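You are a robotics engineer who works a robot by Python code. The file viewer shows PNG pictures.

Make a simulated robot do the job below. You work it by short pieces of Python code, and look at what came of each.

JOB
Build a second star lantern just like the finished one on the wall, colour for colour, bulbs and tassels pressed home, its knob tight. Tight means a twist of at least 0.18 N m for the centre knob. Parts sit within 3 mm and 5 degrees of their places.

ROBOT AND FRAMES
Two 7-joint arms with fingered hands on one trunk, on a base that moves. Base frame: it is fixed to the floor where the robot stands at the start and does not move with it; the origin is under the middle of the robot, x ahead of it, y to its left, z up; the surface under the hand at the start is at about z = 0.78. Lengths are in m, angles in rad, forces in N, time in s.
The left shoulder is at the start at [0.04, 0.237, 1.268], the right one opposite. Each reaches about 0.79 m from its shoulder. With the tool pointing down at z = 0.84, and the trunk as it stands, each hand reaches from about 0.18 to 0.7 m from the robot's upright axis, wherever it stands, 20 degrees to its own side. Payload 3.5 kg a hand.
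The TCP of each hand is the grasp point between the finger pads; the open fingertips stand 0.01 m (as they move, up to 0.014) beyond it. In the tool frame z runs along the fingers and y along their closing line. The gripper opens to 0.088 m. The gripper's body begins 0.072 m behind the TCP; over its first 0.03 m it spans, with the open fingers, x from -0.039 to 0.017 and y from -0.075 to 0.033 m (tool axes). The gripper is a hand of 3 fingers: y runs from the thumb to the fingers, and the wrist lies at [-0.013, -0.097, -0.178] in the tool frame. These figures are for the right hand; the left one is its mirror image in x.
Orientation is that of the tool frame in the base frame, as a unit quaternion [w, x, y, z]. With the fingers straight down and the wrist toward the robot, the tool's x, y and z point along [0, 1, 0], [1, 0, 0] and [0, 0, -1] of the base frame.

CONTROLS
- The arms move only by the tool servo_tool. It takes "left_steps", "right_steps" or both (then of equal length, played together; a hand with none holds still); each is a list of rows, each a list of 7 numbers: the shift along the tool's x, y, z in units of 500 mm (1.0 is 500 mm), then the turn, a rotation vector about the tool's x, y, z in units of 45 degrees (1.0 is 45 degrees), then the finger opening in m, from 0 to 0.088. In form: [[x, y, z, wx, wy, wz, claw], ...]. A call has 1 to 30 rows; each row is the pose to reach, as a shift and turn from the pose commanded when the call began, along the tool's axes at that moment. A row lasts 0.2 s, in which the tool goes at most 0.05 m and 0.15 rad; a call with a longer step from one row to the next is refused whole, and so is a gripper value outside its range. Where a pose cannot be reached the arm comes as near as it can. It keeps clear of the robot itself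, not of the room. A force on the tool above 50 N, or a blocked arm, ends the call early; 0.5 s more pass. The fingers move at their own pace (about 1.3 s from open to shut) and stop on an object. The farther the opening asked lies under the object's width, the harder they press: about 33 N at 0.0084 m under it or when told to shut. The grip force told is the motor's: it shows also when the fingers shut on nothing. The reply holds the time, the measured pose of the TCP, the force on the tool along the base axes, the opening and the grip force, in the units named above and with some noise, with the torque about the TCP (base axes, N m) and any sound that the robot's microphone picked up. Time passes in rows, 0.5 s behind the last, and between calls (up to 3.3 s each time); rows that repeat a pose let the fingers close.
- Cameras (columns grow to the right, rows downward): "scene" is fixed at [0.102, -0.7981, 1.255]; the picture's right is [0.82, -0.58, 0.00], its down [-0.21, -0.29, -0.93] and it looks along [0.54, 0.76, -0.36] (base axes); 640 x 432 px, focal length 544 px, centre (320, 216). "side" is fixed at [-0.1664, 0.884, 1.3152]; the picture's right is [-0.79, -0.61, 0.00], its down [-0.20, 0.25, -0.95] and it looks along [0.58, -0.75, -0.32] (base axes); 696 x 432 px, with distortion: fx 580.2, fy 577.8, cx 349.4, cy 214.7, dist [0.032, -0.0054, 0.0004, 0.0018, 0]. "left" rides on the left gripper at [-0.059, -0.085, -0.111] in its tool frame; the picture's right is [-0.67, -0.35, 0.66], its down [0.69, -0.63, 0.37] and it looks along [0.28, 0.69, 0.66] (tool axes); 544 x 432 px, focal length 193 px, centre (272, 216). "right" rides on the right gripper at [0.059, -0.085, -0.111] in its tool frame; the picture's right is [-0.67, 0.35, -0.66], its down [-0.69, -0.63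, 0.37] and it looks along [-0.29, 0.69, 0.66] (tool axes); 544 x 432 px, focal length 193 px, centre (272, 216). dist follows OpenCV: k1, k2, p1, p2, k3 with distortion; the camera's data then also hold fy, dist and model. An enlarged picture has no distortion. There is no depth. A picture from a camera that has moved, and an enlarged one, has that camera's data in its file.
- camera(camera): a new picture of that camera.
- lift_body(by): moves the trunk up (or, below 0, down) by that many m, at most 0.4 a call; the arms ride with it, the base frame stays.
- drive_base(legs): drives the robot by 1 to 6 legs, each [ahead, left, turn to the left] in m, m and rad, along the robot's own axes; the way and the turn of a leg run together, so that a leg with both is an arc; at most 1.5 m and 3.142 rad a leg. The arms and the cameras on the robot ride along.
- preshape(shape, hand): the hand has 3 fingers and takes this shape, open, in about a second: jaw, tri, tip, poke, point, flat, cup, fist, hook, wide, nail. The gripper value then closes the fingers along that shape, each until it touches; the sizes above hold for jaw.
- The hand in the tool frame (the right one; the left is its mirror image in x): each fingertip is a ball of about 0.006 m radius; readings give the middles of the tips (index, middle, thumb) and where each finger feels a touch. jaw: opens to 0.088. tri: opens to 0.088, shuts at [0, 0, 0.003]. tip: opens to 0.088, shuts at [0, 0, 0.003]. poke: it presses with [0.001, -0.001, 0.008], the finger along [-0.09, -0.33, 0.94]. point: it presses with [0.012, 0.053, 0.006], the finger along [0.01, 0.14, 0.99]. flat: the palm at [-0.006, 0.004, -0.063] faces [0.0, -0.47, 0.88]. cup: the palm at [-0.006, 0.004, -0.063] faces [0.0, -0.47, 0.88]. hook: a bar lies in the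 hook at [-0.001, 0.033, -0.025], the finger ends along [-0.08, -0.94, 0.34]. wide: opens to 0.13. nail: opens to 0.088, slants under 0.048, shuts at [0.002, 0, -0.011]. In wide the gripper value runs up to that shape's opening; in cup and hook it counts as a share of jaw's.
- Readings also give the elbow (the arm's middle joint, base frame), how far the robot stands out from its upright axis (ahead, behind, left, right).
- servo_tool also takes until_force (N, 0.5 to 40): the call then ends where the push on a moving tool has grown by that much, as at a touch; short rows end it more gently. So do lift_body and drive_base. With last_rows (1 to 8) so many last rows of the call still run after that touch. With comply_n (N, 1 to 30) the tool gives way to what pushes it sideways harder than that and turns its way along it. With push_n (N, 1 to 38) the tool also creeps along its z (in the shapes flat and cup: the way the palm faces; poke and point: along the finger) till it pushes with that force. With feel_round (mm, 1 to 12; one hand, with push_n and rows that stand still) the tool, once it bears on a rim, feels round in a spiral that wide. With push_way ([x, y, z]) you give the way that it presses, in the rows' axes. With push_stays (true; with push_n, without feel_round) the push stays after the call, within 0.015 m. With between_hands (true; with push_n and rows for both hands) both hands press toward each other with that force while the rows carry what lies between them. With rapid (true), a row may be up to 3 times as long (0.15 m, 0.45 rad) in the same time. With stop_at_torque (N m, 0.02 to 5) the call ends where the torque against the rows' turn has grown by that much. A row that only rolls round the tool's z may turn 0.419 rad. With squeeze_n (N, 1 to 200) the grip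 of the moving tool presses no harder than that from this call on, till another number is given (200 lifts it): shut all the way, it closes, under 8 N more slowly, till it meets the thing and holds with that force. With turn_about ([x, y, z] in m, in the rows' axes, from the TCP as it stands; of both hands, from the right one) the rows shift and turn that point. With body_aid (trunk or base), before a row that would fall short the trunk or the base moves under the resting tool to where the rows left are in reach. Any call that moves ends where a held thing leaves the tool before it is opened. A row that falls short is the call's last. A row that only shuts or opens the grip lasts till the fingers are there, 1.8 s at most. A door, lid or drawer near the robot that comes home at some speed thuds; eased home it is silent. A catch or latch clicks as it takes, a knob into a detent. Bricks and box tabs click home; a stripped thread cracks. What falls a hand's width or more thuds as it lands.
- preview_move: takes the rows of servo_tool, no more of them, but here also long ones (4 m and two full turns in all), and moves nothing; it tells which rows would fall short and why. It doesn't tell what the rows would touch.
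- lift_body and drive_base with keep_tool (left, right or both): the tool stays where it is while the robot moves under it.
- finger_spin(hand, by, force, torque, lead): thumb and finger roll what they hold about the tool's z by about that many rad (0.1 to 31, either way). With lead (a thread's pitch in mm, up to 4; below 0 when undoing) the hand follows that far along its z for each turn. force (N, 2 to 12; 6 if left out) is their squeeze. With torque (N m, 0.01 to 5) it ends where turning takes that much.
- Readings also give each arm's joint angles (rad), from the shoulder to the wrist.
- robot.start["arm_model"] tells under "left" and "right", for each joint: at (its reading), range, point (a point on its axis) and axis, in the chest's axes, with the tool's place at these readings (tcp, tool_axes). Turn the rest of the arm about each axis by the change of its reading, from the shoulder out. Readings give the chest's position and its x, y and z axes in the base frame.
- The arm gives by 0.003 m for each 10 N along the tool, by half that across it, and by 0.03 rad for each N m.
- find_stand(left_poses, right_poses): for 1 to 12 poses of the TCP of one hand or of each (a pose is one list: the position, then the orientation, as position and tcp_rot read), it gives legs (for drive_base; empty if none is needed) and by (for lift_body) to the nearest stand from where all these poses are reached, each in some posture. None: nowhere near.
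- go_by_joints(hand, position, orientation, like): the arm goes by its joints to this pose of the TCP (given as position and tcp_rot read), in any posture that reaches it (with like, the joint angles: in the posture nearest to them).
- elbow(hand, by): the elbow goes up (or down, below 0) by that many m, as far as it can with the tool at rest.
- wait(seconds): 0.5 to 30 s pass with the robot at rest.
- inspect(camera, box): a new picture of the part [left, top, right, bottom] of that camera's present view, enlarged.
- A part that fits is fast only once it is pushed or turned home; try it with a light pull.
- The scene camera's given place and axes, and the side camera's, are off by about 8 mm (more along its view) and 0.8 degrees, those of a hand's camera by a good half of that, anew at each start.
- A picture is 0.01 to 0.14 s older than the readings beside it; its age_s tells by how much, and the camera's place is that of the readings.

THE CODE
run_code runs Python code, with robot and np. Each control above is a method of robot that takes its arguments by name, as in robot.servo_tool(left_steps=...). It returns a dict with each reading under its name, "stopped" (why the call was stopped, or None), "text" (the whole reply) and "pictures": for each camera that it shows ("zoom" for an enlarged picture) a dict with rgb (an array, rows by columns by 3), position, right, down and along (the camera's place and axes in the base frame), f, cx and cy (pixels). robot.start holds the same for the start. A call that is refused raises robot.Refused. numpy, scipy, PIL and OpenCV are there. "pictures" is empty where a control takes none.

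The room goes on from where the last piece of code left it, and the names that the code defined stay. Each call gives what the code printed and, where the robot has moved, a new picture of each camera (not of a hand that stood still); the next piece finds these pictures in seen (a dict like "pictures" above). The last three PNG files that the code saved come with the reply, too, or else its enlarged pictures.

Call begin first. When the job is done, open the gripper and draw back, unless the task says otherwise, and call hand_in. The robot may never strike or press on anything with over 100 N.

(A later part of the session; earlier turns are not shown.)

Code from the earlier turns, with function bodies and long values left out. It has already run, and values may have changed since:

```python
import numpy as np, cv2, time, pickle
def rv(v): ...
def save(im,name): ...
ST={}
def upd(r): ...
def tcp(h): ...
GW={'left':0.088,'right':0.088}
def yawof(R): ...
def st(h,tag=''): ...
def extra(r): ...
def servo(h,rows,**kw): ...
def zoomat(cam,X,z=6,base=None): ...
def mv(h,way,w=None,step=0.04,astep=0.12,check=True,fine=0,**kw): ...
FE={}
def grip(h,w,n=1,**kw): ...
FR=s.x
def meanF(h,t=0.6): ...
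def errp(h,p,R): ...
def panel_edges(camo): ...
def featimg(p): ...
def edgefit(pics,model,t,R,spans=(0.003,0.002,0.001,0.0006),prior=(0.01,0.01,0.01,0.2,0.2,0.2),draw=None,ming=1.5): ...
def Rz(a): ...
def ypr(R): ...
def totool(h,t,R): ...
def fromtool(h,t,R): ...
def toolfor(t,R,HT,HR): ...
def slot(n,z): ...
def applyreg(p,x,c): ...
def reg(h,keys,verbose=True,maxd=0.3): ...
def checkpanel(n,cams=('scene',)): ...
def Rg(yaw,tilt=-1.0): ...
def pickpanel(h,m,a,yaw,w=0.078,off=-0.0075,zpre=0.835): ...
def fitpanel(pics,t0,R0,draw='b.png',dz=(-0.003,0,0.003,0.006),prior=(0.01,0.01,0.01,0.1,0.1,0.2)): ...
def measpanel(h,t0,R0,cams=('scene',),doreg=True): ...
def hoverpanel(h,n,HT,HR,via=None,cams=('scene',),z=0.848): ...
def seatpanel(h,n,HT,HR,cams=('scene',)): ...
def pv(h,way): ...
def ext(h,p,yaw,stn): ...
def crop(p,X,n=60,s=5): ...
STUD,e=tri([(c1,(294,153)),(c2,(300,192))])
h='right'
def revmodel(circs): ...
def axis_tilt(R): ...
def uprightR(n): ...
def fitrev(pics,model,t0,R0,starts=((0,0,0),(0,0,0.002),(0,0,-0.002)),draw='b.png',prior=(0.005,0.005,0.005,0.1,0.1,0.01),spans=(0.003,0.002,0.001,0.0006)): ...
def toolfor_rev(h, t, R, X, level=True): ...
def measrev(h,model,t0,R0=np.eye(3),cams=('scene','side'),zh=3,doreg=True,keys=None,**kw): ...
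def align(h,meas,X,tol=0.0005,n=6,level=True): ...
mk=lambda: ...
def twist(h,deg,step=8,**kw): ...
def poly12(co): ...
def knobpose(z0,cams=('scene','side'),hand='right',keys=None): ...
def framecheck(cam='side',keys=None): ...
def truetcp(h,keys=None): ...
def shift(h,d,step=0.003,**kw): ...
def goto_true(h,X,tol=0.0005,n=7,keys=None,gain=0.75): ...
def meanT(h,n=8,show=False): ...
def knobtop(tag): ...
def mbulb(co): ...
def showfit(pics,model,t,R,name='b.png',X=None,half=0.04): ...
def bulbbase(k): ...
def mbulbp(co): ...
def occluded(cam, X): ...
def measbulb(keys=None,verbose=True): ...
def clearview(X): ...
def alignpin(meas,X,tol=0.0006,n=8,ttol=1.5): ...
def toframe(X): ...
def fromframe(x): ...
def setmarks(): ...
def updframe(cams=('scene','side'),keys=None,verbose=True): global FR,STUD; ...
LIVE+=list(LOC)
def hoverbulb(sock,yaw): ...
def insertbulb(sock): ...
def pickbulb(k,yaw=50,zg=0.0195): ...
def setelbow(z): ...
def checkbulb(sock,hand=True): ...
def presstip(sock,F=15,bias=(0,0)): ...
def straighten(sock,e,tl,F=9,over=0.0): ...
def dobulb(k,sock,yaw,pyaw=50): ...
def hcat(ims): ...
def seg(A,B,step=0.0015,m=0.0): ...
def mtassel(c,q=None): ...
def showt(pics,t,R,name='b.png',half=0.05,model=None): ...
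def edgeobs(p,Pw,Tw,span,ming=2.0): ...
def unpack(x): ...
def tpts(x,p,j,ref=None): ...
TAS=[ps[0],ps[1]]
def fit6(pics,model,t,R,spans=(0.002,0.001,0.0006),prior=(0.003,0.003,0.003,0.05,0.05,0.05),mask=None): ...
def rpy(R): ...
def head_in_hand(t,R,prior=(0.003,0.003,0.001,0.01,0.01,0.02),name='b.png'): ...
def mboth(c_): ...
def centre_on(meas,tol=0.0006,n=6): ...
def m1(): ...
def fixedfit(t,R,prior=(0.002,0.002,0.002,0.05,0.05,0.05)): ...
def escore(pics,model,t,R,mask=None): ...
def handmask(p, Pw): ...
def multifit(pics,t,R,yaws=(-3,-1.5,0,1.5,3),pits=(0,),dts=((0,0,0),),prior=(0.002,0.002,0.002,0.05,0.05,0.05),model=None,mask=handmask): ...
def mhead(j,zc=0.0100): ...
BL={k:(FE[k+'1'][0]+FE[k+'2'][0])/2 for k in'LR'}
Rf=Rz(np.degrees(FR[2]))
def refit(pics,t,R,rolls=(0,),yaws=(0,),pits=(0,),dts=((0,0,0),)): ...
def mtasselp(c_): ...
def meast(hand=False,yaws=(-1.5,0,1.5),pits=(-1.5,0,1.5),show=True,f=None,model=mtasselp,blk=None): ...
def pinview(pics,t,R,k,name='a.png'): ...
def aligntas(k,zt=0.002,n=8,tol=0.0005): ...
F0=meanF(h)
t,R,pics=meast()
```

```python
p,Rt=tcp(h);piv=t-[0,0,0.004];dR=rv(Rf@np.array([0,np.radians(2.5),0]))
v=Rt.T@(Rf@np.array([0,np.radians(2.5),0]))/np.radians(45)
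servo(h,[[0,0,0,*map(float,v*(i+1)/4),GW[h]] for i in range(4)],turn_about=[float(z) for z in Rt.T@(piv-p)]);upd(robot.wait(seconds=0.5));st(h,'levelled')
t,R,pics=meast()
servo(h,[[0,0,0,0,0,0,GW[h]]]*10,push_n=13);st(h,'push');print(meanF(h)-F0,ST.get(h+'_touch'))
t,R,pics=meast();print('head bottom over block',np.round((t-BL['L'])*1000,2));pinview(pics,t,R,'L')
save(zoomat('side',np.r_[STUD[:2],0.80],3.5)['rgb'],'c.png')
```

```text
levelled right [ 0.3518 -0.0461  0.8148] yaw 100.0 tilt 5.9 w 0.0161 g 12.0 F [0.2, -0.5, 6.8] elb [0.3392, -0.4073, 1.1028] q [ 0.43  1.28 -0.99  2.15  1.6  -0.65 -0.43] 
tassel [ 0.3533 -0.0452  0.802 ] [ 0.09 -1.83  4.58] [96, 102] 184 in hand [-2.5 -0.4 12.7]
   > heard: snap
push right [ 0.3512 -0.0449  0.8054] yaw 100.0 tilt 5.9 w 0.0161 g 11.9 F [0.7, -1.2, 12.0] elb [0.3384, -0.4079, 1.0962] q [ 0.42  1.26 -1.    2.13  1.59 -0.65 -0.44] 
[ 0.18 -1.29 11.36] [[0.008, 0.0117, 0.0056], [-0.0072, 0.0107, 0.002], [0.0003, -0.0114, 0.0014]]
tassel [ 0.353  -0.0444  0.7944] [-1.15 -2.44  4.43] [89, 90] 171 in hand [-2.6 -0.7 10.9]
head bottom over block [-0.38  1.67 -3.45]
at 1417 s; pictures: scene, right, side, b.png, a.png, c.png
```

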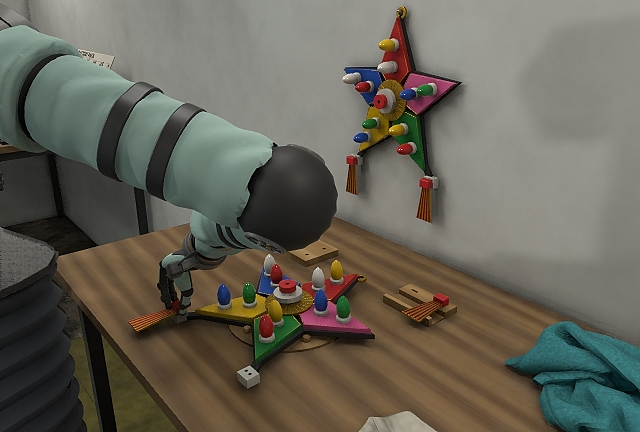

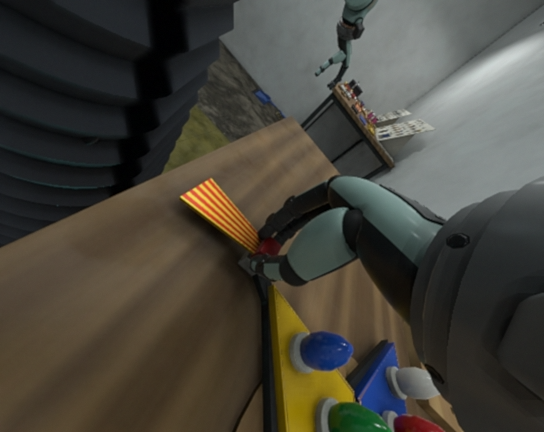

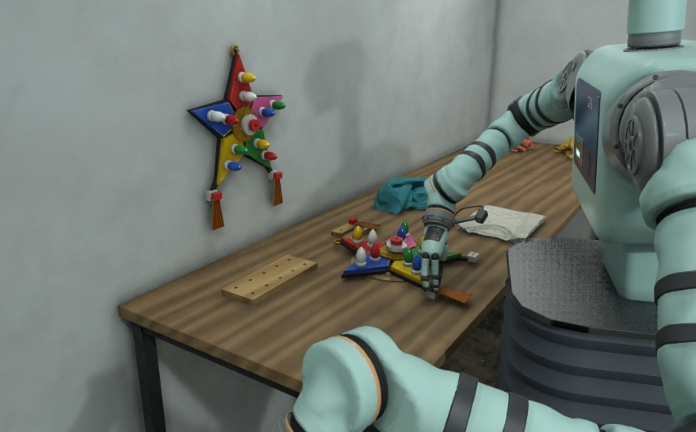

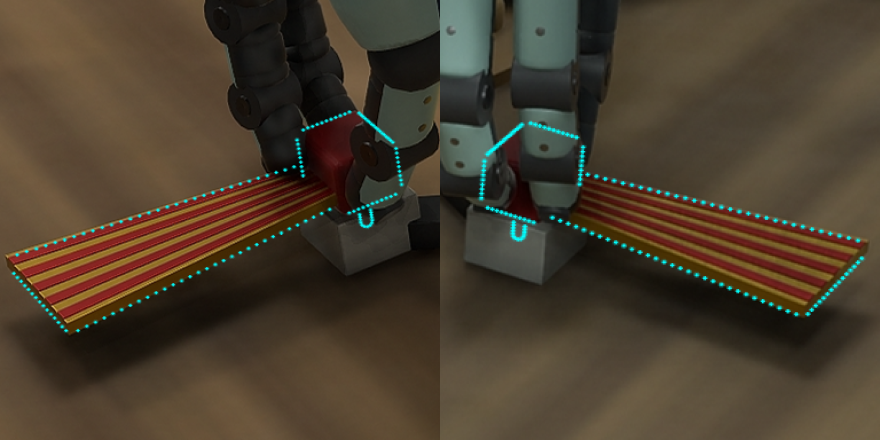

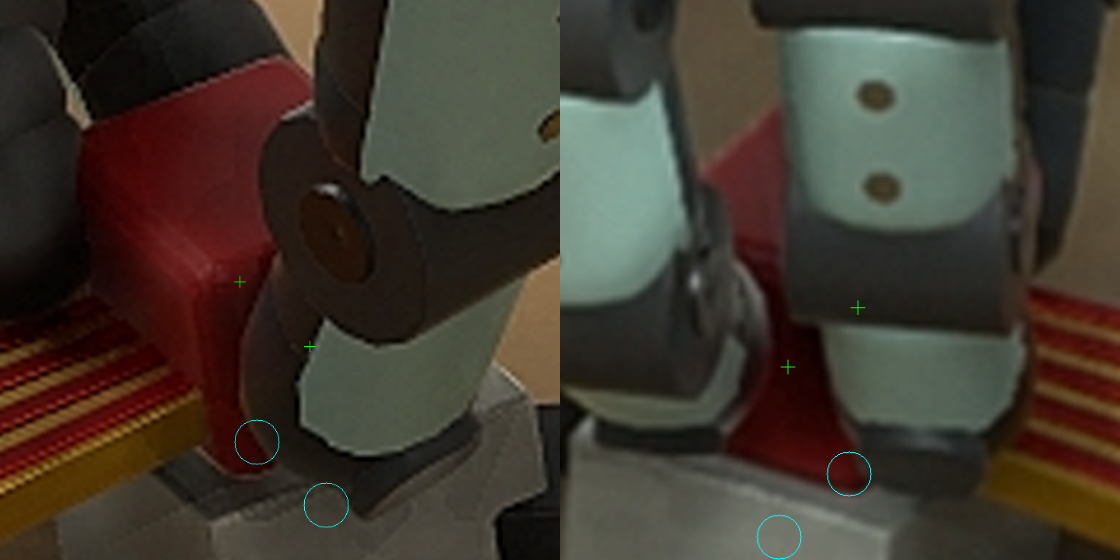

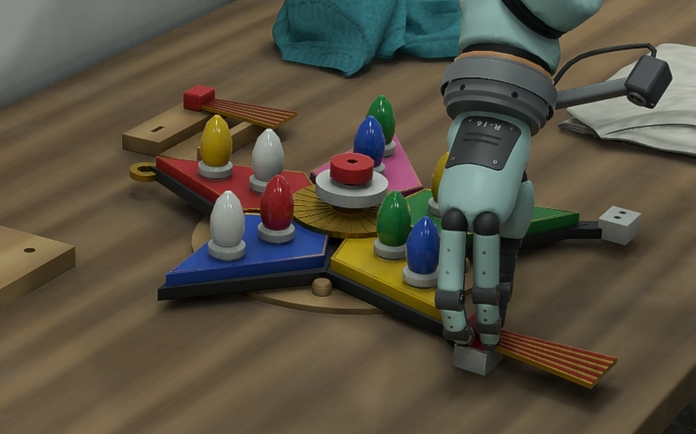

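```python
for i in range(6):
    shift(h,[0.0001,-0.0002,0.0015],step=0.0004);F=meanF(h)-F0;print(np.round(tcp(h)[0],4),F)
    if F[2]<2.0: break
save(zoomat('side',np.r_[STUD[:2],0.80],3.5)['rgb'],'c.png')
t,R,pics=meast();print('head bottom over block',np.round((t-BL['L'])*1000,2))
```

```text
[ 0.3512 -0.045   0.8055] [-0.1  -1.51  9.06]
[ 0.3519 -0.0458  0.8066] [ 0.39 -0.68  6.72]
[ 0.3518 -0.0455  0.8077] [ 0.26 -0.93  6.31]
[ 0.3516 -0.046   0.8095] [-0.16 -0.47  6.02]
[ 0.3516 -0.0461  0.8096] [-0.28 -0.42  4.  ]
[ 0.3521 -0.0469  0.8106] [-0.54  0.2  -1.41]
tassel [ 0.3537 -0.0451  0.7978] [0.12 0.06 4.79] [89, 92] 172 in hand [-2.7  0.5 12.7]
head bottom over block [0.3  1.02 0.01]
at 1428 s; pictures: scene, right, side, c.png, b.png
```

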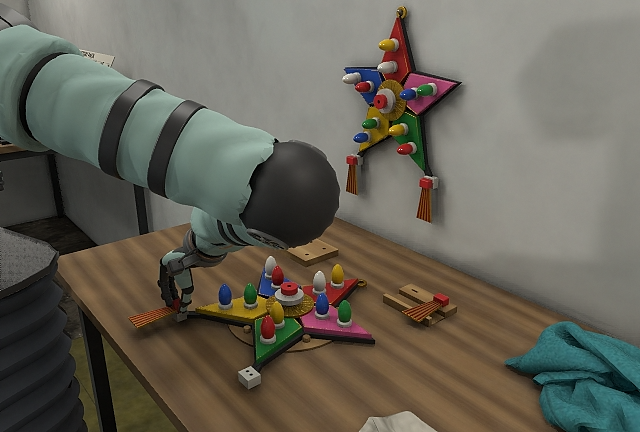

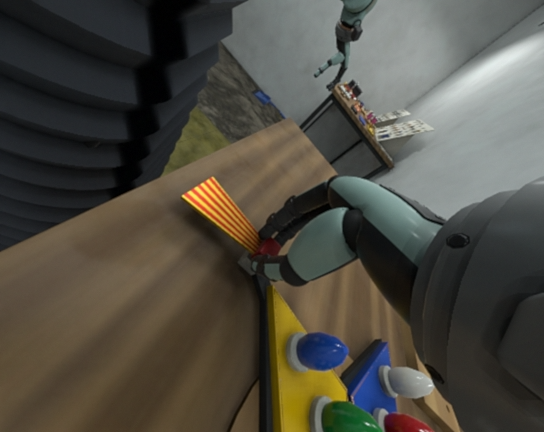

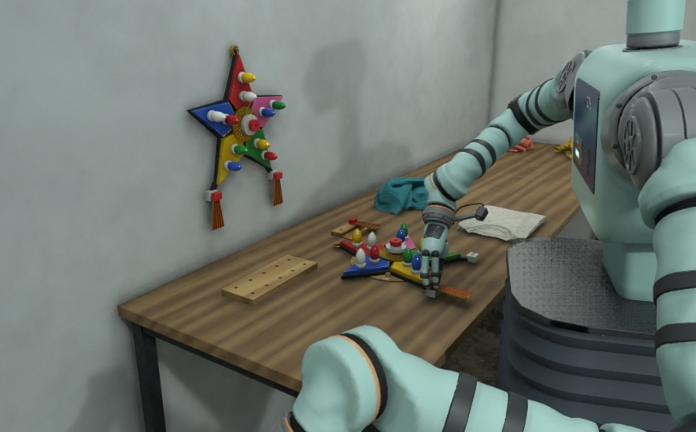

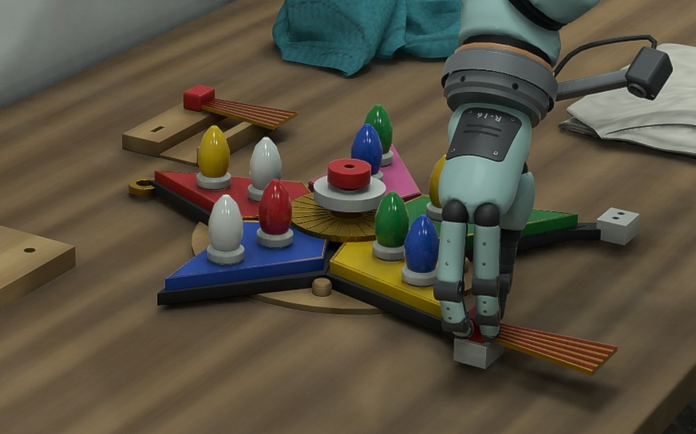

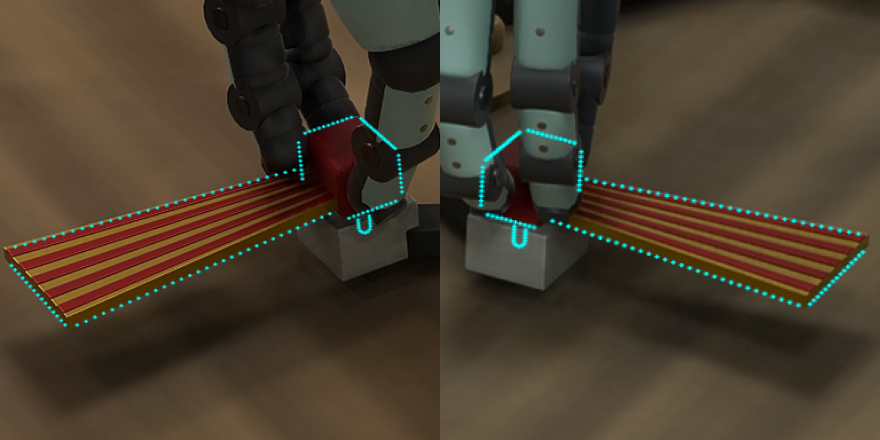

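```python
grip(h,0.031,2);shift(h,[0,0,0.03],step=0.005,until_force=4);st(h)
p,Rt=tcp(h);mv(h,([p[0]+0.01,p[1]-0.01,0.885],Rg(95,0)),w=0.036,step=0.02);upd(robot.wait(seconds=0.5))
for k in('L1','L2'):
    if k in LIVE: LIVE.remove(k)
updframe();BL={k:(FE[k+'1'][0]+FE[k+'2'][0])/2 for k in'LR'};Rf=Rz(np.degrees(FR[2]))
def checktas(k):
    Rf=Rz(np.degrees(FR[2]));X=BL[k]+Rf@[-0.03,0,0];pics=[zoomat(c_,X,6) for c_ in('scene','side') if not occluded(c_,X)]
    t,R,ns,s=multifit(pics,BL[k],Rf,yaws=(-3,-1.5,0,1.5,3),pits=(-2,0,2));print(k,'off',np.round((t-BL[k])*1000,2),'rpy in frame',rpy(Rf.T@R),ns,s)
    showt(pics,t,R);save(hcat([cv2.resize(crop(p_,BL[k],int(0.022*p_['f']/((t-p_['position'])@p_['along'])),4)['rgb'],(500,500)) for p_ in pics]),'a.png');return t,R
checktas('L')
```

```text
right [ 0.3518 -0.0474  0.8402] yaw 100.0 tilt 5.9 w 0.0319 g 0.1 F [0.2, -0.3, 0.1] elb [0.3429, -0.4128, 1.119] q [ 0.46  1.34 -0.97  2.22  1.63 -0.67 -0.38] 
frame [ 0.5043 -0.1364] 4.41 moved [0.61 0.48] -0.46 n 6 max res 0.31
L off [-0.41  0.08 -0.02] rpy in frame [0.08 0.   0.05] [134, 134] 250
at 1432 s; pictures: scene, right, side, b.png, a.png
```

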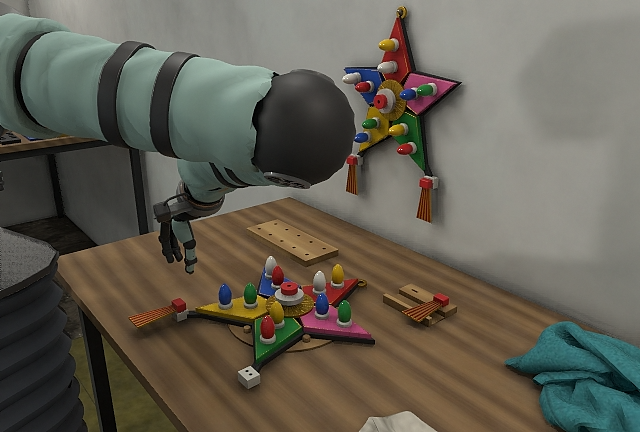

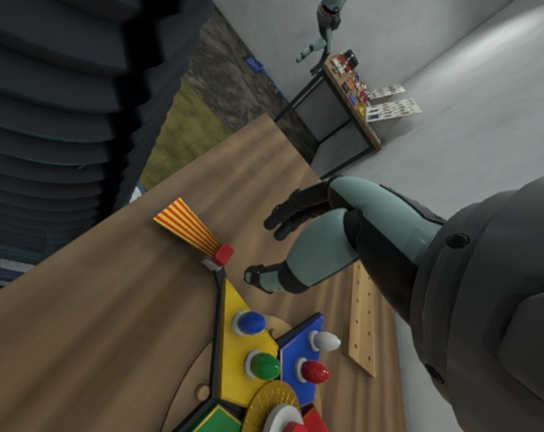

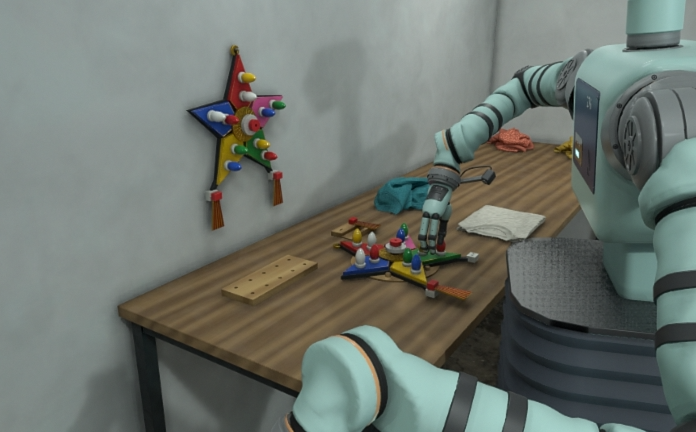

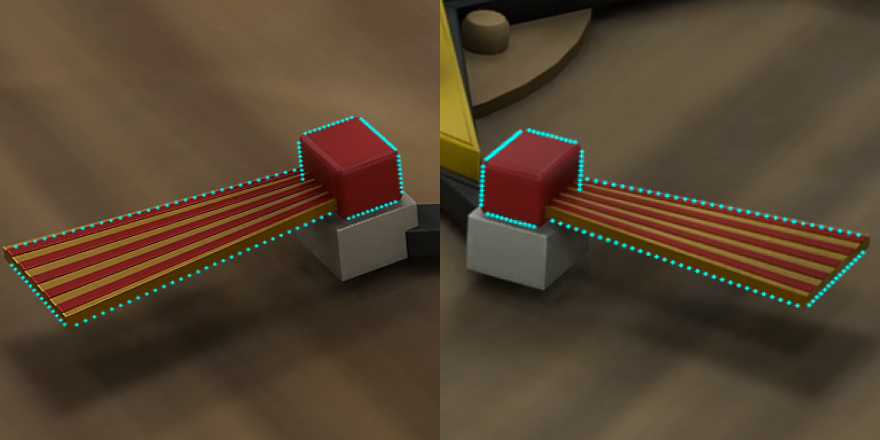

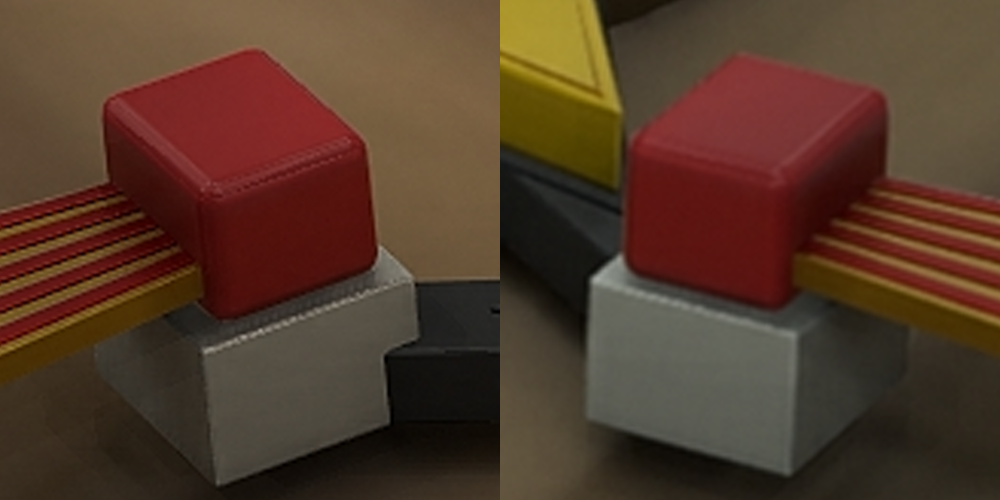

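```python
mv(h,([0.56,-0.20,0.90],Rg(95,0)),w=0.036)
r=upd(robot.lift_body(by=-0.115,keep_tool='right'));extra(r);st(h);st('left');print(ST['trunk travel left (down, up)'])
t,R=TAS[1];pics=[zoomat(c_,t+R@[-0.03,0,0],6) for c_ in('scene','side')];t2,R2,ns,s=multifit(pics,t,R);print(t2,rpy(R2),ns,s);TAS[1]=(t2,R2)
RT=Rg(95.2,0)@rv([0,np.radians(-3),0])
mv(h,[([0.68,-0.25,0.885],RT),([t2[0]-0.001,t2[1],0.85],RT)],w=0.034);mv(h,([t2[0]-0.001,t2[1],0.825],RT),step=0.01);upd(robot.wait(seconds=0.5));st(h)
print(mhead(1)*1000)
```

```text
> right hand out of reach, approached as far as the arm can: row 1
 right [ 0.5616 -0.2004  0.9009] yaw 95.0 tilt 0.3 w 0.0359 g 0.1 F [0.6, -0.2, 0.1] elb [0.3377, -0.4254, 1.1704] q [ 0.49  1.86 -0.61  1.74  2.82 -1.16 -1.08] 
 left [0.1612 0.6195 0.752 ] yaw 59.9 tilt 0.4 w 0.0729 g 0.1 F [-0.3, -0.2, 0.5] elb [-0.1633, 0.4331, 0.8912] q [-0.05  0.79  0.24  1.99  0.87 -1.54  1.19] 
[-0.182, 0.273]
[ 0.7205 -0.2609  0.7915] [ 0.03 -0.07  5.16] [134, 133] 255
 right [ 0.7206 -0.2614  0.824 ] yaw 95.1 tilt 3.1 w 0.0356 g 0.0 F [-0.1, -0.8, -0.4] elb [0.4511, -0.3046, 1.043] q [ 1.03  1.14 -0.57  0.46  2.51 -1.89 -1.2 ] 
    off [0.36 0.8  0.57] [-0.12 -0.17  5.13] [118] 108
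[ 0.8614  1.3834 21.925 ]
at 1440 s; pictures: scene, right, left, side, b.png
```

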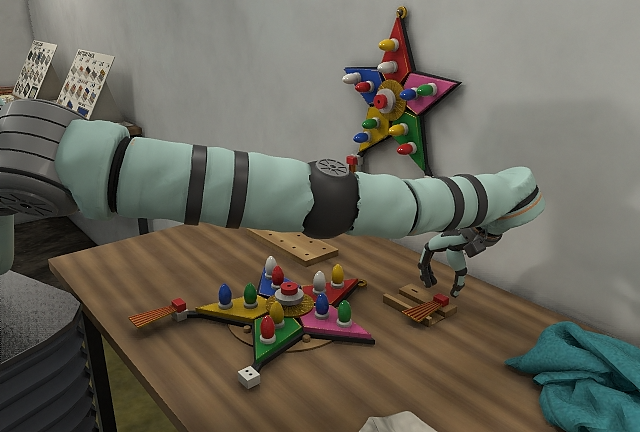

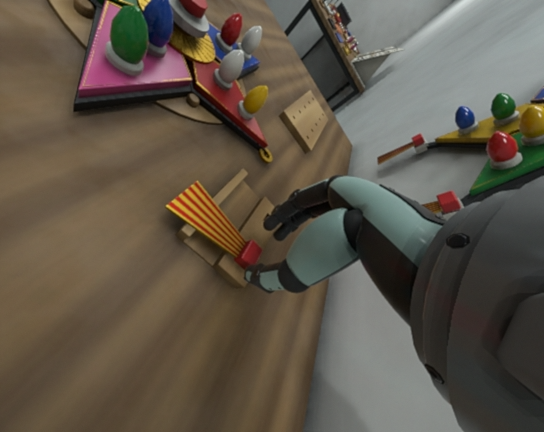

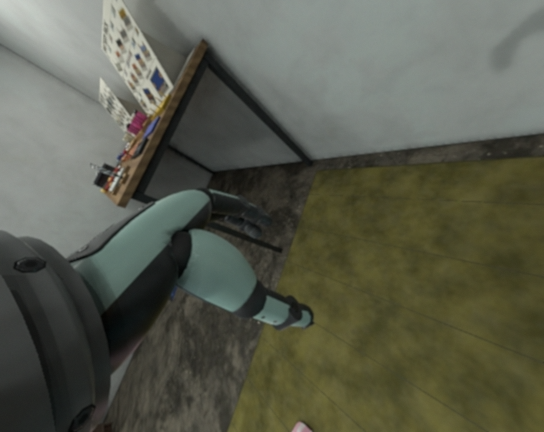

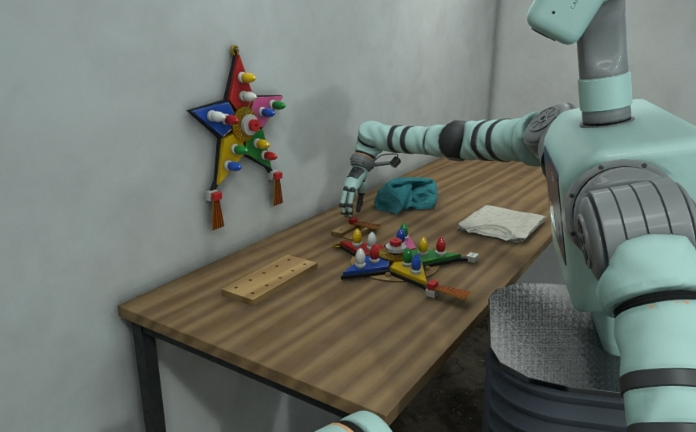

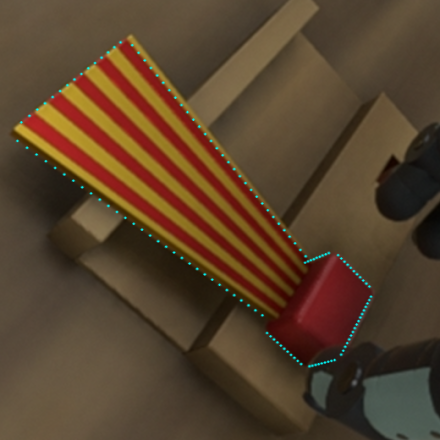

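```python
shift(h,[0,0,0.01],step=0.005)
r=upd(robot.lift_body(by=-0.04,keep_tool='right'));extra(r);st(h)
t,R=TAS[1];mv(h,([t[0]-0.001,t[1],0.825],RT),step=0.01);upd(robot.wait(seconds=0.5))
e=mhead(1);Rt=tcp(h)[1];d=Rt@(e-[0,0,0.003]);print(d)
shift(h,d+[0,0,0.001],step=0.004,until_force=3.5);upd(robot.wait(seconds=0.5));st(h)
e=centre_on(lambda:mhead(1),tol=0.0005);st(h)
```

```text
right [ 0.7188 -0.2623  0.8364] yaw 95.0 tilt 3.2 w 0.0356 g 0.1 F [-0.5, 0.2, -1.2] elb [0.4389, -0.3414, 1.0162] q [ 0.95  1.32 -0.46  0.77  2.59 -1.92 -1.  ] 
    off [ 0.25 -0.84  1.62] [-0.52 -0.03  5.1 ] [113] 105
[ 0.001  -0.0024 -0.0175]
 right [ 0.7217 -0.2616  0.8066] yaw 95.6 tilt 2.8 w 0.0356 g 0.1 F [-0.4, 0.4, -0.3] elb [0.4464, -0.3284, 1.0018] q [ 0.96  1.26 -0.46  0.68  2.56 -1.92 -1.08] 
    off [-0.21 -0.44  0.24] [-0.08 -0.18  5.16] [128] 118
   head in tool [1.67 0.37 4.8 ]
    off [-0.83  0.02  0.19] [-0.07 -0.09  5.  ] [130] 121
   head in tool [0.73 2.45 4.  ]
    off [-0.9  -0.93  0.62] [-0.03 -0.11  5.06] [120] 111
   head in tool [-1.3  -1.62  2.16]
    off [-0.86 -2.28  0.73] [-0.07 -0.15  5.11] [126] 117
   head in tool [ 1.94 -0.24  3.99]
    off [-2.48  0.07  0.81] [-0.09 -0.13  5.09] [127] 116
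   head in tool [0.5  0.37 2.39]
    off [-2.48  0.09  0.78] [-0.08 -0.13  5.09] [128] 117
   head in tool [0.5  0.4  2.41]
    off [-0.47 -1.19  0.89] [-0.07 -0.1   5.09] [118] 111
   head in tool [-1.91 -1.75  4.62]
 right [ 0.7177 -0.2606  0.8069] yaw 95.6 tilt 2.6 w 0.0356 g 0.2 F [-0.2, 0.8, -0.4] elb [0.4426, -0.3385, 1.0018] q [ 0.92  1.27 -0.45  0.72  2.56 -1.9  -1.07]
at 1452 s; pictures: scene, right, left, side, b.png
```

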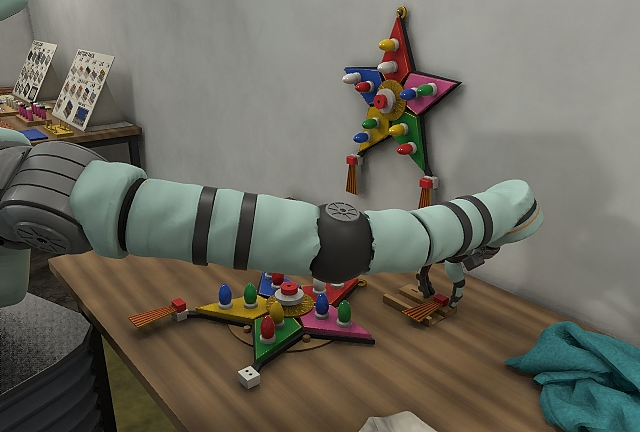

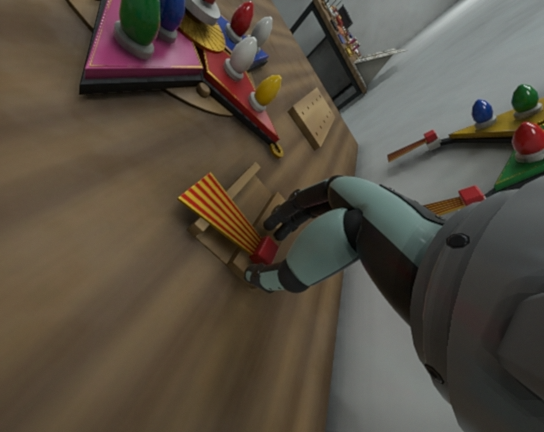

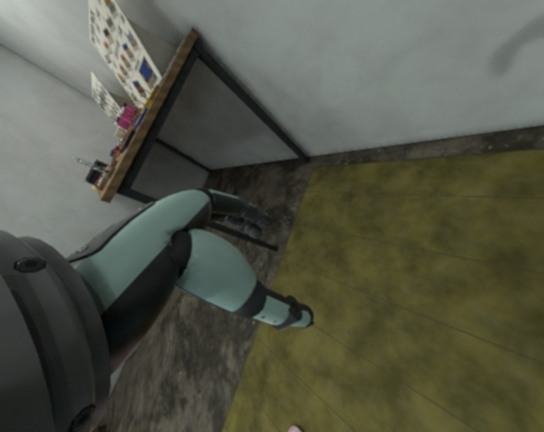

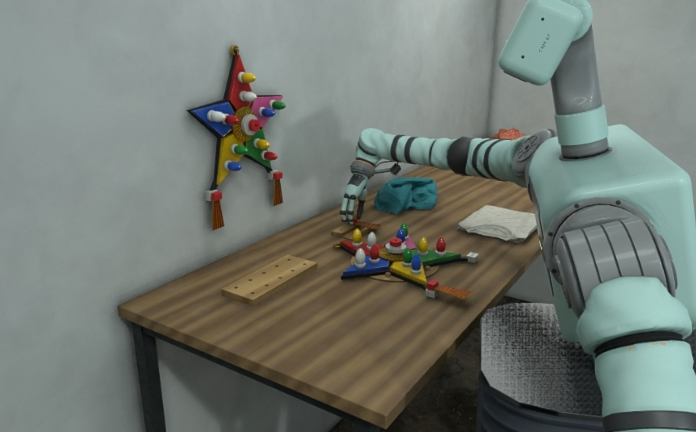

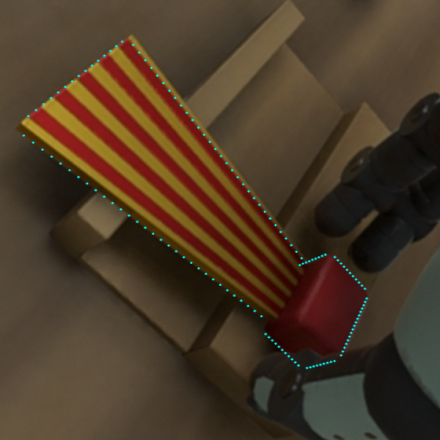

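```python
goal=np.array([0.0004,0,0.003]);ok=False
for i in range(25):
    t,R=TAS[1];c=zoomat(h,t+R@[-0.025,0,0.005],2.2)
    t2,R2,ns,s=multifit([c],t,R,yaws=(0,),dts=[np.array(d)*0.001 for d in((0,0,0),(-1,-1,1),(-1,1,1),(1,-1,0),(-2,0,1))],prior=(0.001,0.001,0.001,0.0015,0.0015,0.002))
    p,Rt=tcp(h);e=Rt.T@(t2+R2@[0,0,0.01]-p)-goal;print(i,np.round(e*1000,2),s)
    if abs(e[0])<0.00045 and abs(e[1])<0.0012 and -0.0006<e[2]<0.0009: ok=True;break
    d=Rt@e*0.55
    if np.linalg.norm(d)<0.0007: d*=0.0007/np.linalg.norm(d)
    shift(h,d,until_force=3.5);upd(robot.wait(seconds=0.5))
if ok:
    F0=meanF(h)
    servo(h,[[0,0,0,0,0,0,0.010]]*6,squeeze_n=10);st(h,'shut');print(ST.get(h+'_touch'),ST['right_fingertips'],meanF(h)-F0)
    t,R=TAS[1];p,Rt=tcp(h);TH=dict(t=Rt.T@(t-p),R=Rt.T@R);t2,R2,pics=meast(hand=True,model=mtassel)
    save(hcat([cv2.resize(crop(p_,t+[0,0,0.01],110,2)['rgb'],(440,440)) for p_ in pics]),'a.png')
```

```text
0 [-2.32 -1.78  1.62] 111
1 [ 0.11  0.36 -1.42] 119
2 [ 0.11  0.38 -1.41] 118
3 [-0.51 -1.58  0.7 ] 115
4 [-1.08  1.65 -0.06] 119
5 [0.09 0.24 0.28] 120
shut right [ 0.72   -0.2618  0.8052] yaw 95.6 tilt 2.6 w 0.0199 g 9.7 F [-0.3, -0.6, 0.1] elb [0.4431, -0.333, 1.0022] q [ 0.94  1.26 -0.45  0.69  2.55 -1.91 -1.07] 
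[[0.0066, 0.011, 0.0036], [-0.0066, 0.0106, 0.0025], [0.0008, -0.011, 0.0017]] [[0.0068, 0.0148, 0.0037], [-0.0073, 0.0147, 0.0033], [0.0001, -0.0152, 0.0018]] [0.01 0.25 0.19]
tassel [ 0.7205 -0.2618  0.7919] [-0.05  0.1   4.18] [109, 97, 103] 231 in hand [ 0.1  0.  13.3]
at 1461 s; pictures: scene, right, side, b.png, a.png
```

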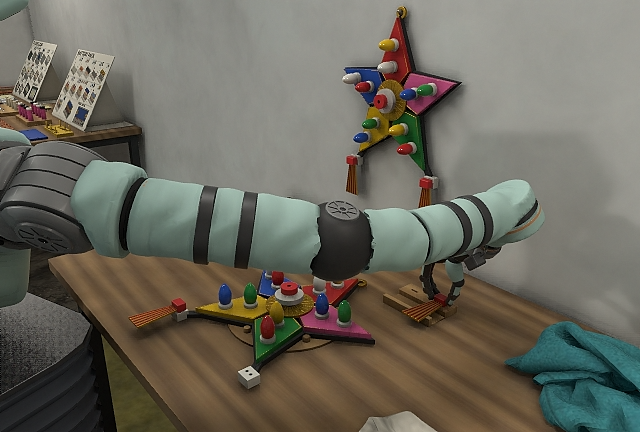

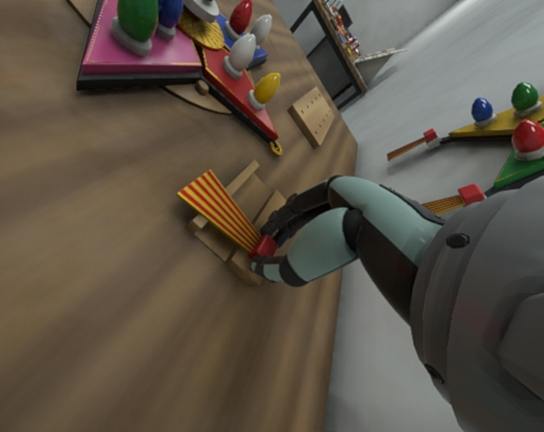

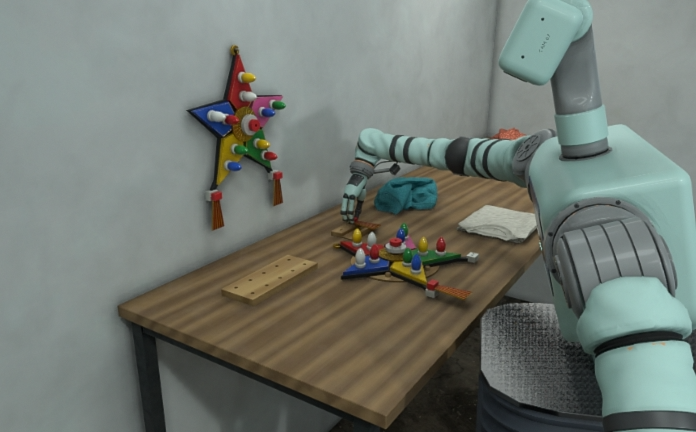

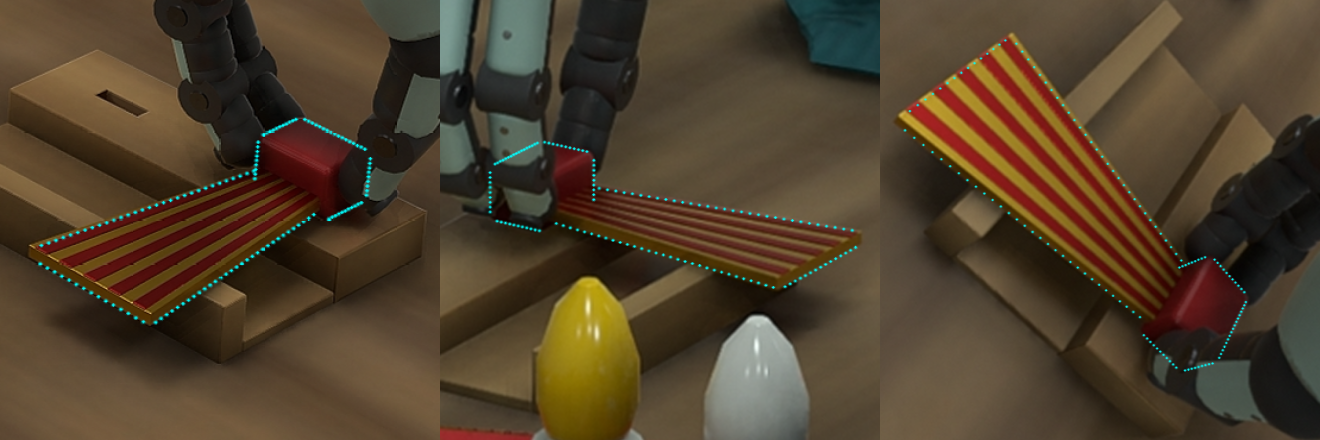

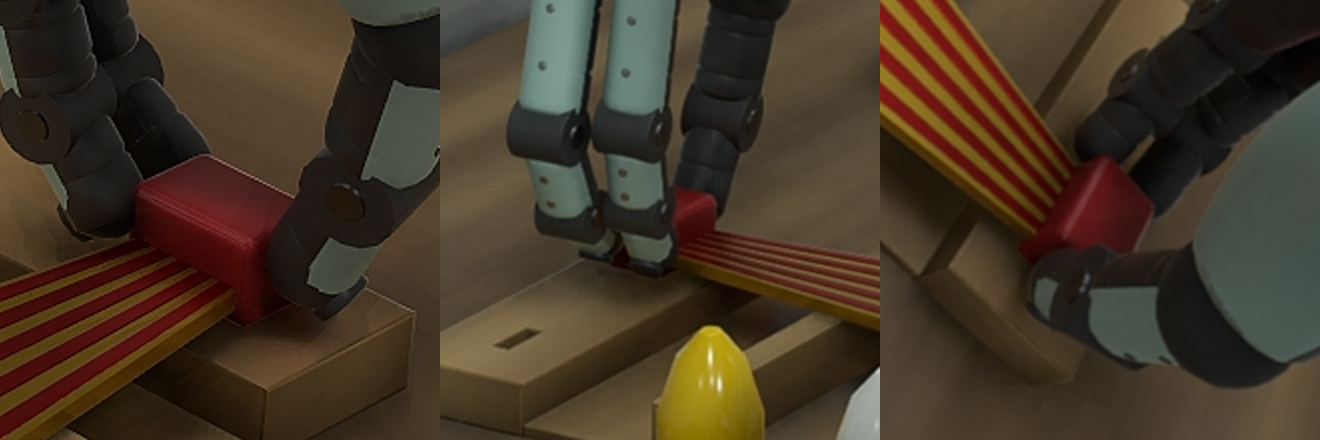

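```python
shift(h,[0,0,0.013],step=0.0015,until_force=6);st(h,'lift');print(ST.get(h+'_touch'),ST['right_fingertips'])
for i in range(2):
    upd(robot.wait(seconds=3));st(h);print(ST.get(h+'_touch'),ST['right_fingertips']);t2,R2,pics=meast(hand=True)
```

```text
lift right [ 0.721  -0.2606  0.8185] yaw 95.6 tilt 2.6 w 0.019 g 10.2 F [0.2, -0.4, 0.3] elb [0.447, -0.3342, 1.0057] q [ 0.95  1.28 -0.45  0.72  2.57 -1.93 -1.04] 
[[0.0068, 0.0108, 0.0041], [-0.0076, 0.0111, 0.0033], [-0.0003, -0.011, 0.0015]] [[0.0076, 0.0154, 0.0024], [-0.0063, 0.0153, 0.0026], [0.0001, -0.0152, 0.0018]]
 right [ 0.721  -0.2606  0.8184] yaw 95.6 tilt 2.6 w 0.019 g 9.7 F [-0.1, 0.3, 0.2] elb [0.447, -0.3342, 1.0057] q [ 0.95  1.28 -0.45  0.72  2.57 -1.93 -1.04] 
[[0.0075, 0.0106, 0.0037], [-0.0071, 0.0121, 0.0028], [0.0001, -0.0107, 0.0016]] [[0.0076, 0.0154, 0.0024], [-0.0063, 0.0153, 0.0026], [0.0001, -0.0152, 0.0018]]
tassel [ 0.7205 -0.2618  0.8051] [-0.35 -0.78  4.11] [124, 125, 90] 240 in hand [ 1.2 -1.2 13.2]
 right [ 0.721  -0.2607  0.8184] yaw 95.6 tilt 2.6 w 0.019 g 9.6 F [0.3, 0.2, -0.7] elb [0.447, -0.3342, 1.0057] q [ 0.95  1.28 -0.45  0.72  2.57 -1.93 -1.04] 
[[0.0072, 0.0102, 0.003], [-0.0078, 0.0104, 0.0028], [0.0003, -0.0109, 0.0016]] [[0.0068, 0.015, 0.0037], [-0.0078, 0.0155, 0.0026], [0.001, -0.0149, 0.0024]]
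tassel [ 0.7205 -0.2617  0.8052] [ 0.38 -0.5   2.37] [124, 125, 75] 239 in hand [ 1.2 -0.9 13.2]
at 1469 s; pictures: scene, right, side, b.png
```

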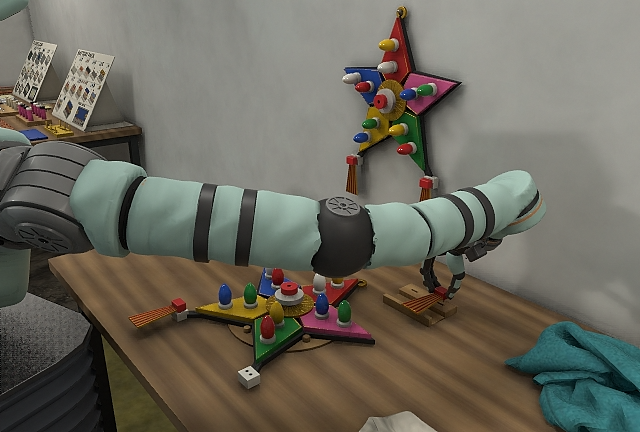

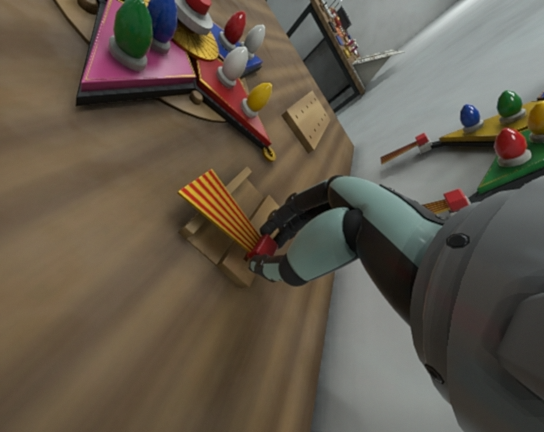

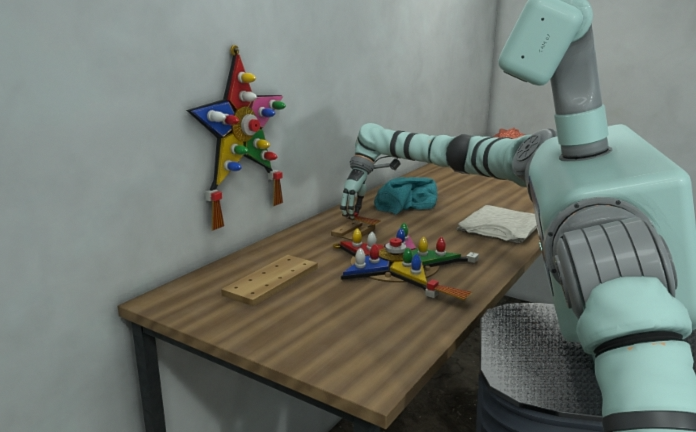

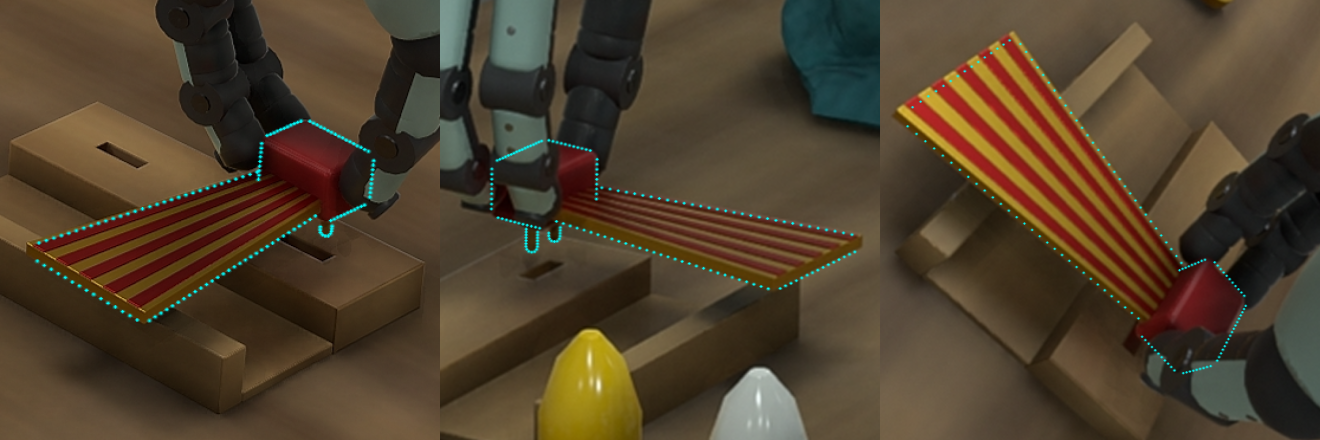

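```python
p,Rt=tcp(h);mv(h,[([p[0]-0.005,p[1],0.86],Rt),([0.66,-0.32,0.88],Rt),([0.56,-0.33,0.88],Rt)],step=0.02);st(h);print(ST['right_fingertips'])
r=upd(robot.lift_body(by=0.15,keep_tool='right'));extra(r);st(h);print(ST['trunk travel left (down, up)'],ST['right_fingertips'])
t2,R2,pics=meast(hand=True,yaws=(-4.5,-3,-1.5,0,1.5,3))
updframe();BL={k:(FE[k+'1'][0]+FE[k+'2'][0])/2 for k in'LR'};Rf=Rz(np.degrees(FR[2]))
W=toolfor(BL['R']+[0,0,0.025],Rf,TH['t'],TH['R']);print(W[0],yawof(W[1]))
pv(h,[([0.42,-0.31,0.88],W[1]),(np.r_[W[0][:2],0.87],W[1]),W,(W[0]-[0,0,0.032],W[1])])
```

```text
right [ 0.5582 -0.3315  0.8793] yaw 95.5 tilt 3.0 w 0.0204 g 10.7 F [-0.3, -0.6, 0.6] elb [0.2848, -0.4626, 1.0241] q [-0.3   1.4   0.7   1.53  2.7  -1.91 -0.8 ] 
[[0.0068, 0.015, 0.0037], [-0.0078, 0.0155, 0.0026], [-0.0003, -0.015, 0.0018]]
 right [ 0.5578 -0.3309  0.8787] yaw 95.6 tilt 3.0 w 0.0202 g 9.9 F [0.5, 0.1, -0.2] elb [0.2826, -0.4289, 1.083] q [ 0.08  1.11  0.13  1.22  2.3  -1.8  -1.06] 
[-0.292, 0.163] [[0.0061, 0.015, 0.0034], [-0.0067, 0.0156, 0.0033], [-0.0006, -0.015, 0.0016]]
tassel [ 0.5586 -0.3312  0.8651] [-1.11 -0.61  5.88] [122, 130, 90] 278 in hand [-0.1 -0.4 13.6]
frame [ 0.5044 -0.1365] 4.39 moved [ 0.03 -0.07] -0.02 n 5 max res 0.25
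[ 0.3699 -0.2502  0.8364] 94.12509547654209
4 every row is in reach
at 1475 s; pictures: scene, right, left, side, b.png
```

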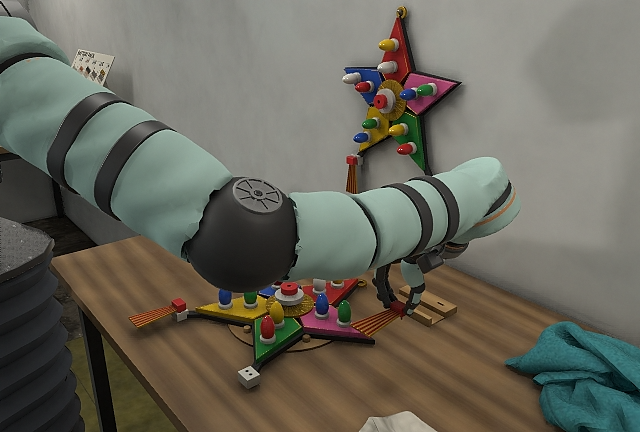

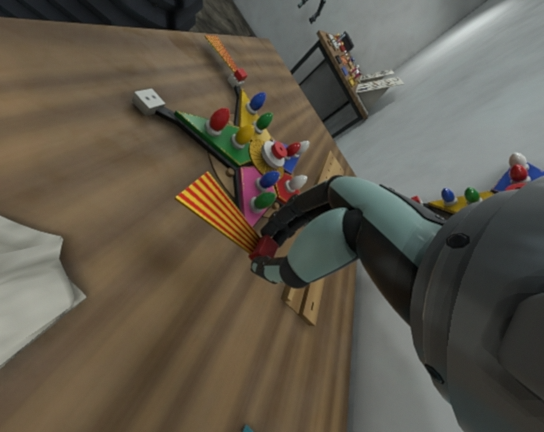

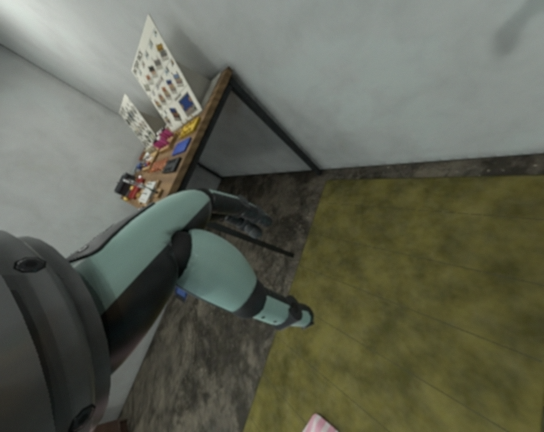

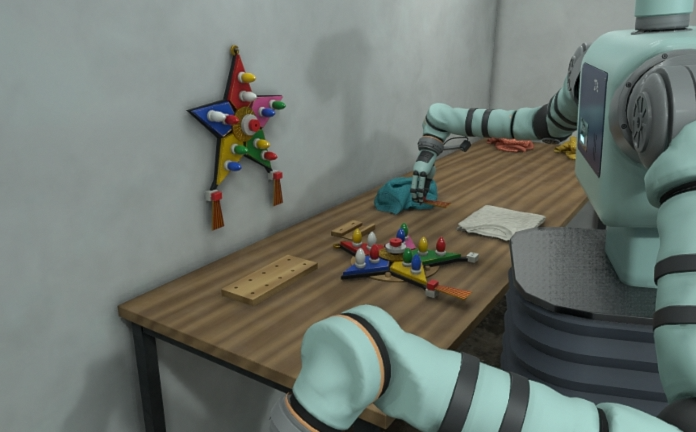

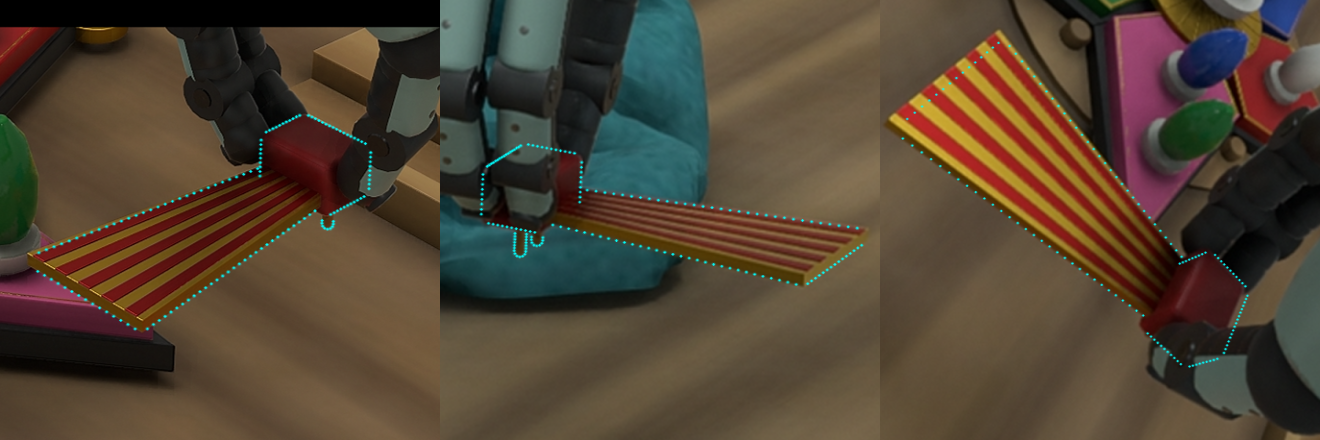

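```python
mv(h,[([0.42,-0.31,0.88],W[1]),(np.r_[W[0][:2],0.87],W[1])],step=0.02);mv(h,W,step=0.01);upd(robot.wait(seconds=0.5));st(h);print(ST['right_fingertips'])
print([occluded(c_,BL['R']+[0,0,0.01]) for c_ in('scene','side')])
```

```text
right [ 0.3703 -0.2503  0.8365] yaw 94.3 tilt 2.5 w 0.0194 g 9.7 F [0.3, 0.6, -0.8] elb [0.1196, -0.4608, 1.0505] q [-0.52  0.86  0.27  2.03  1.96 -1.46 -0.9 ] 
[[0.0072, 0.0148, 0.0024], [-0.0077, 0.0152, 0.003], [-0.0001, -0.0145, 0.0021]]
[np.False_, np.False_]
at 1480 s; pictures: scene, right, side
```

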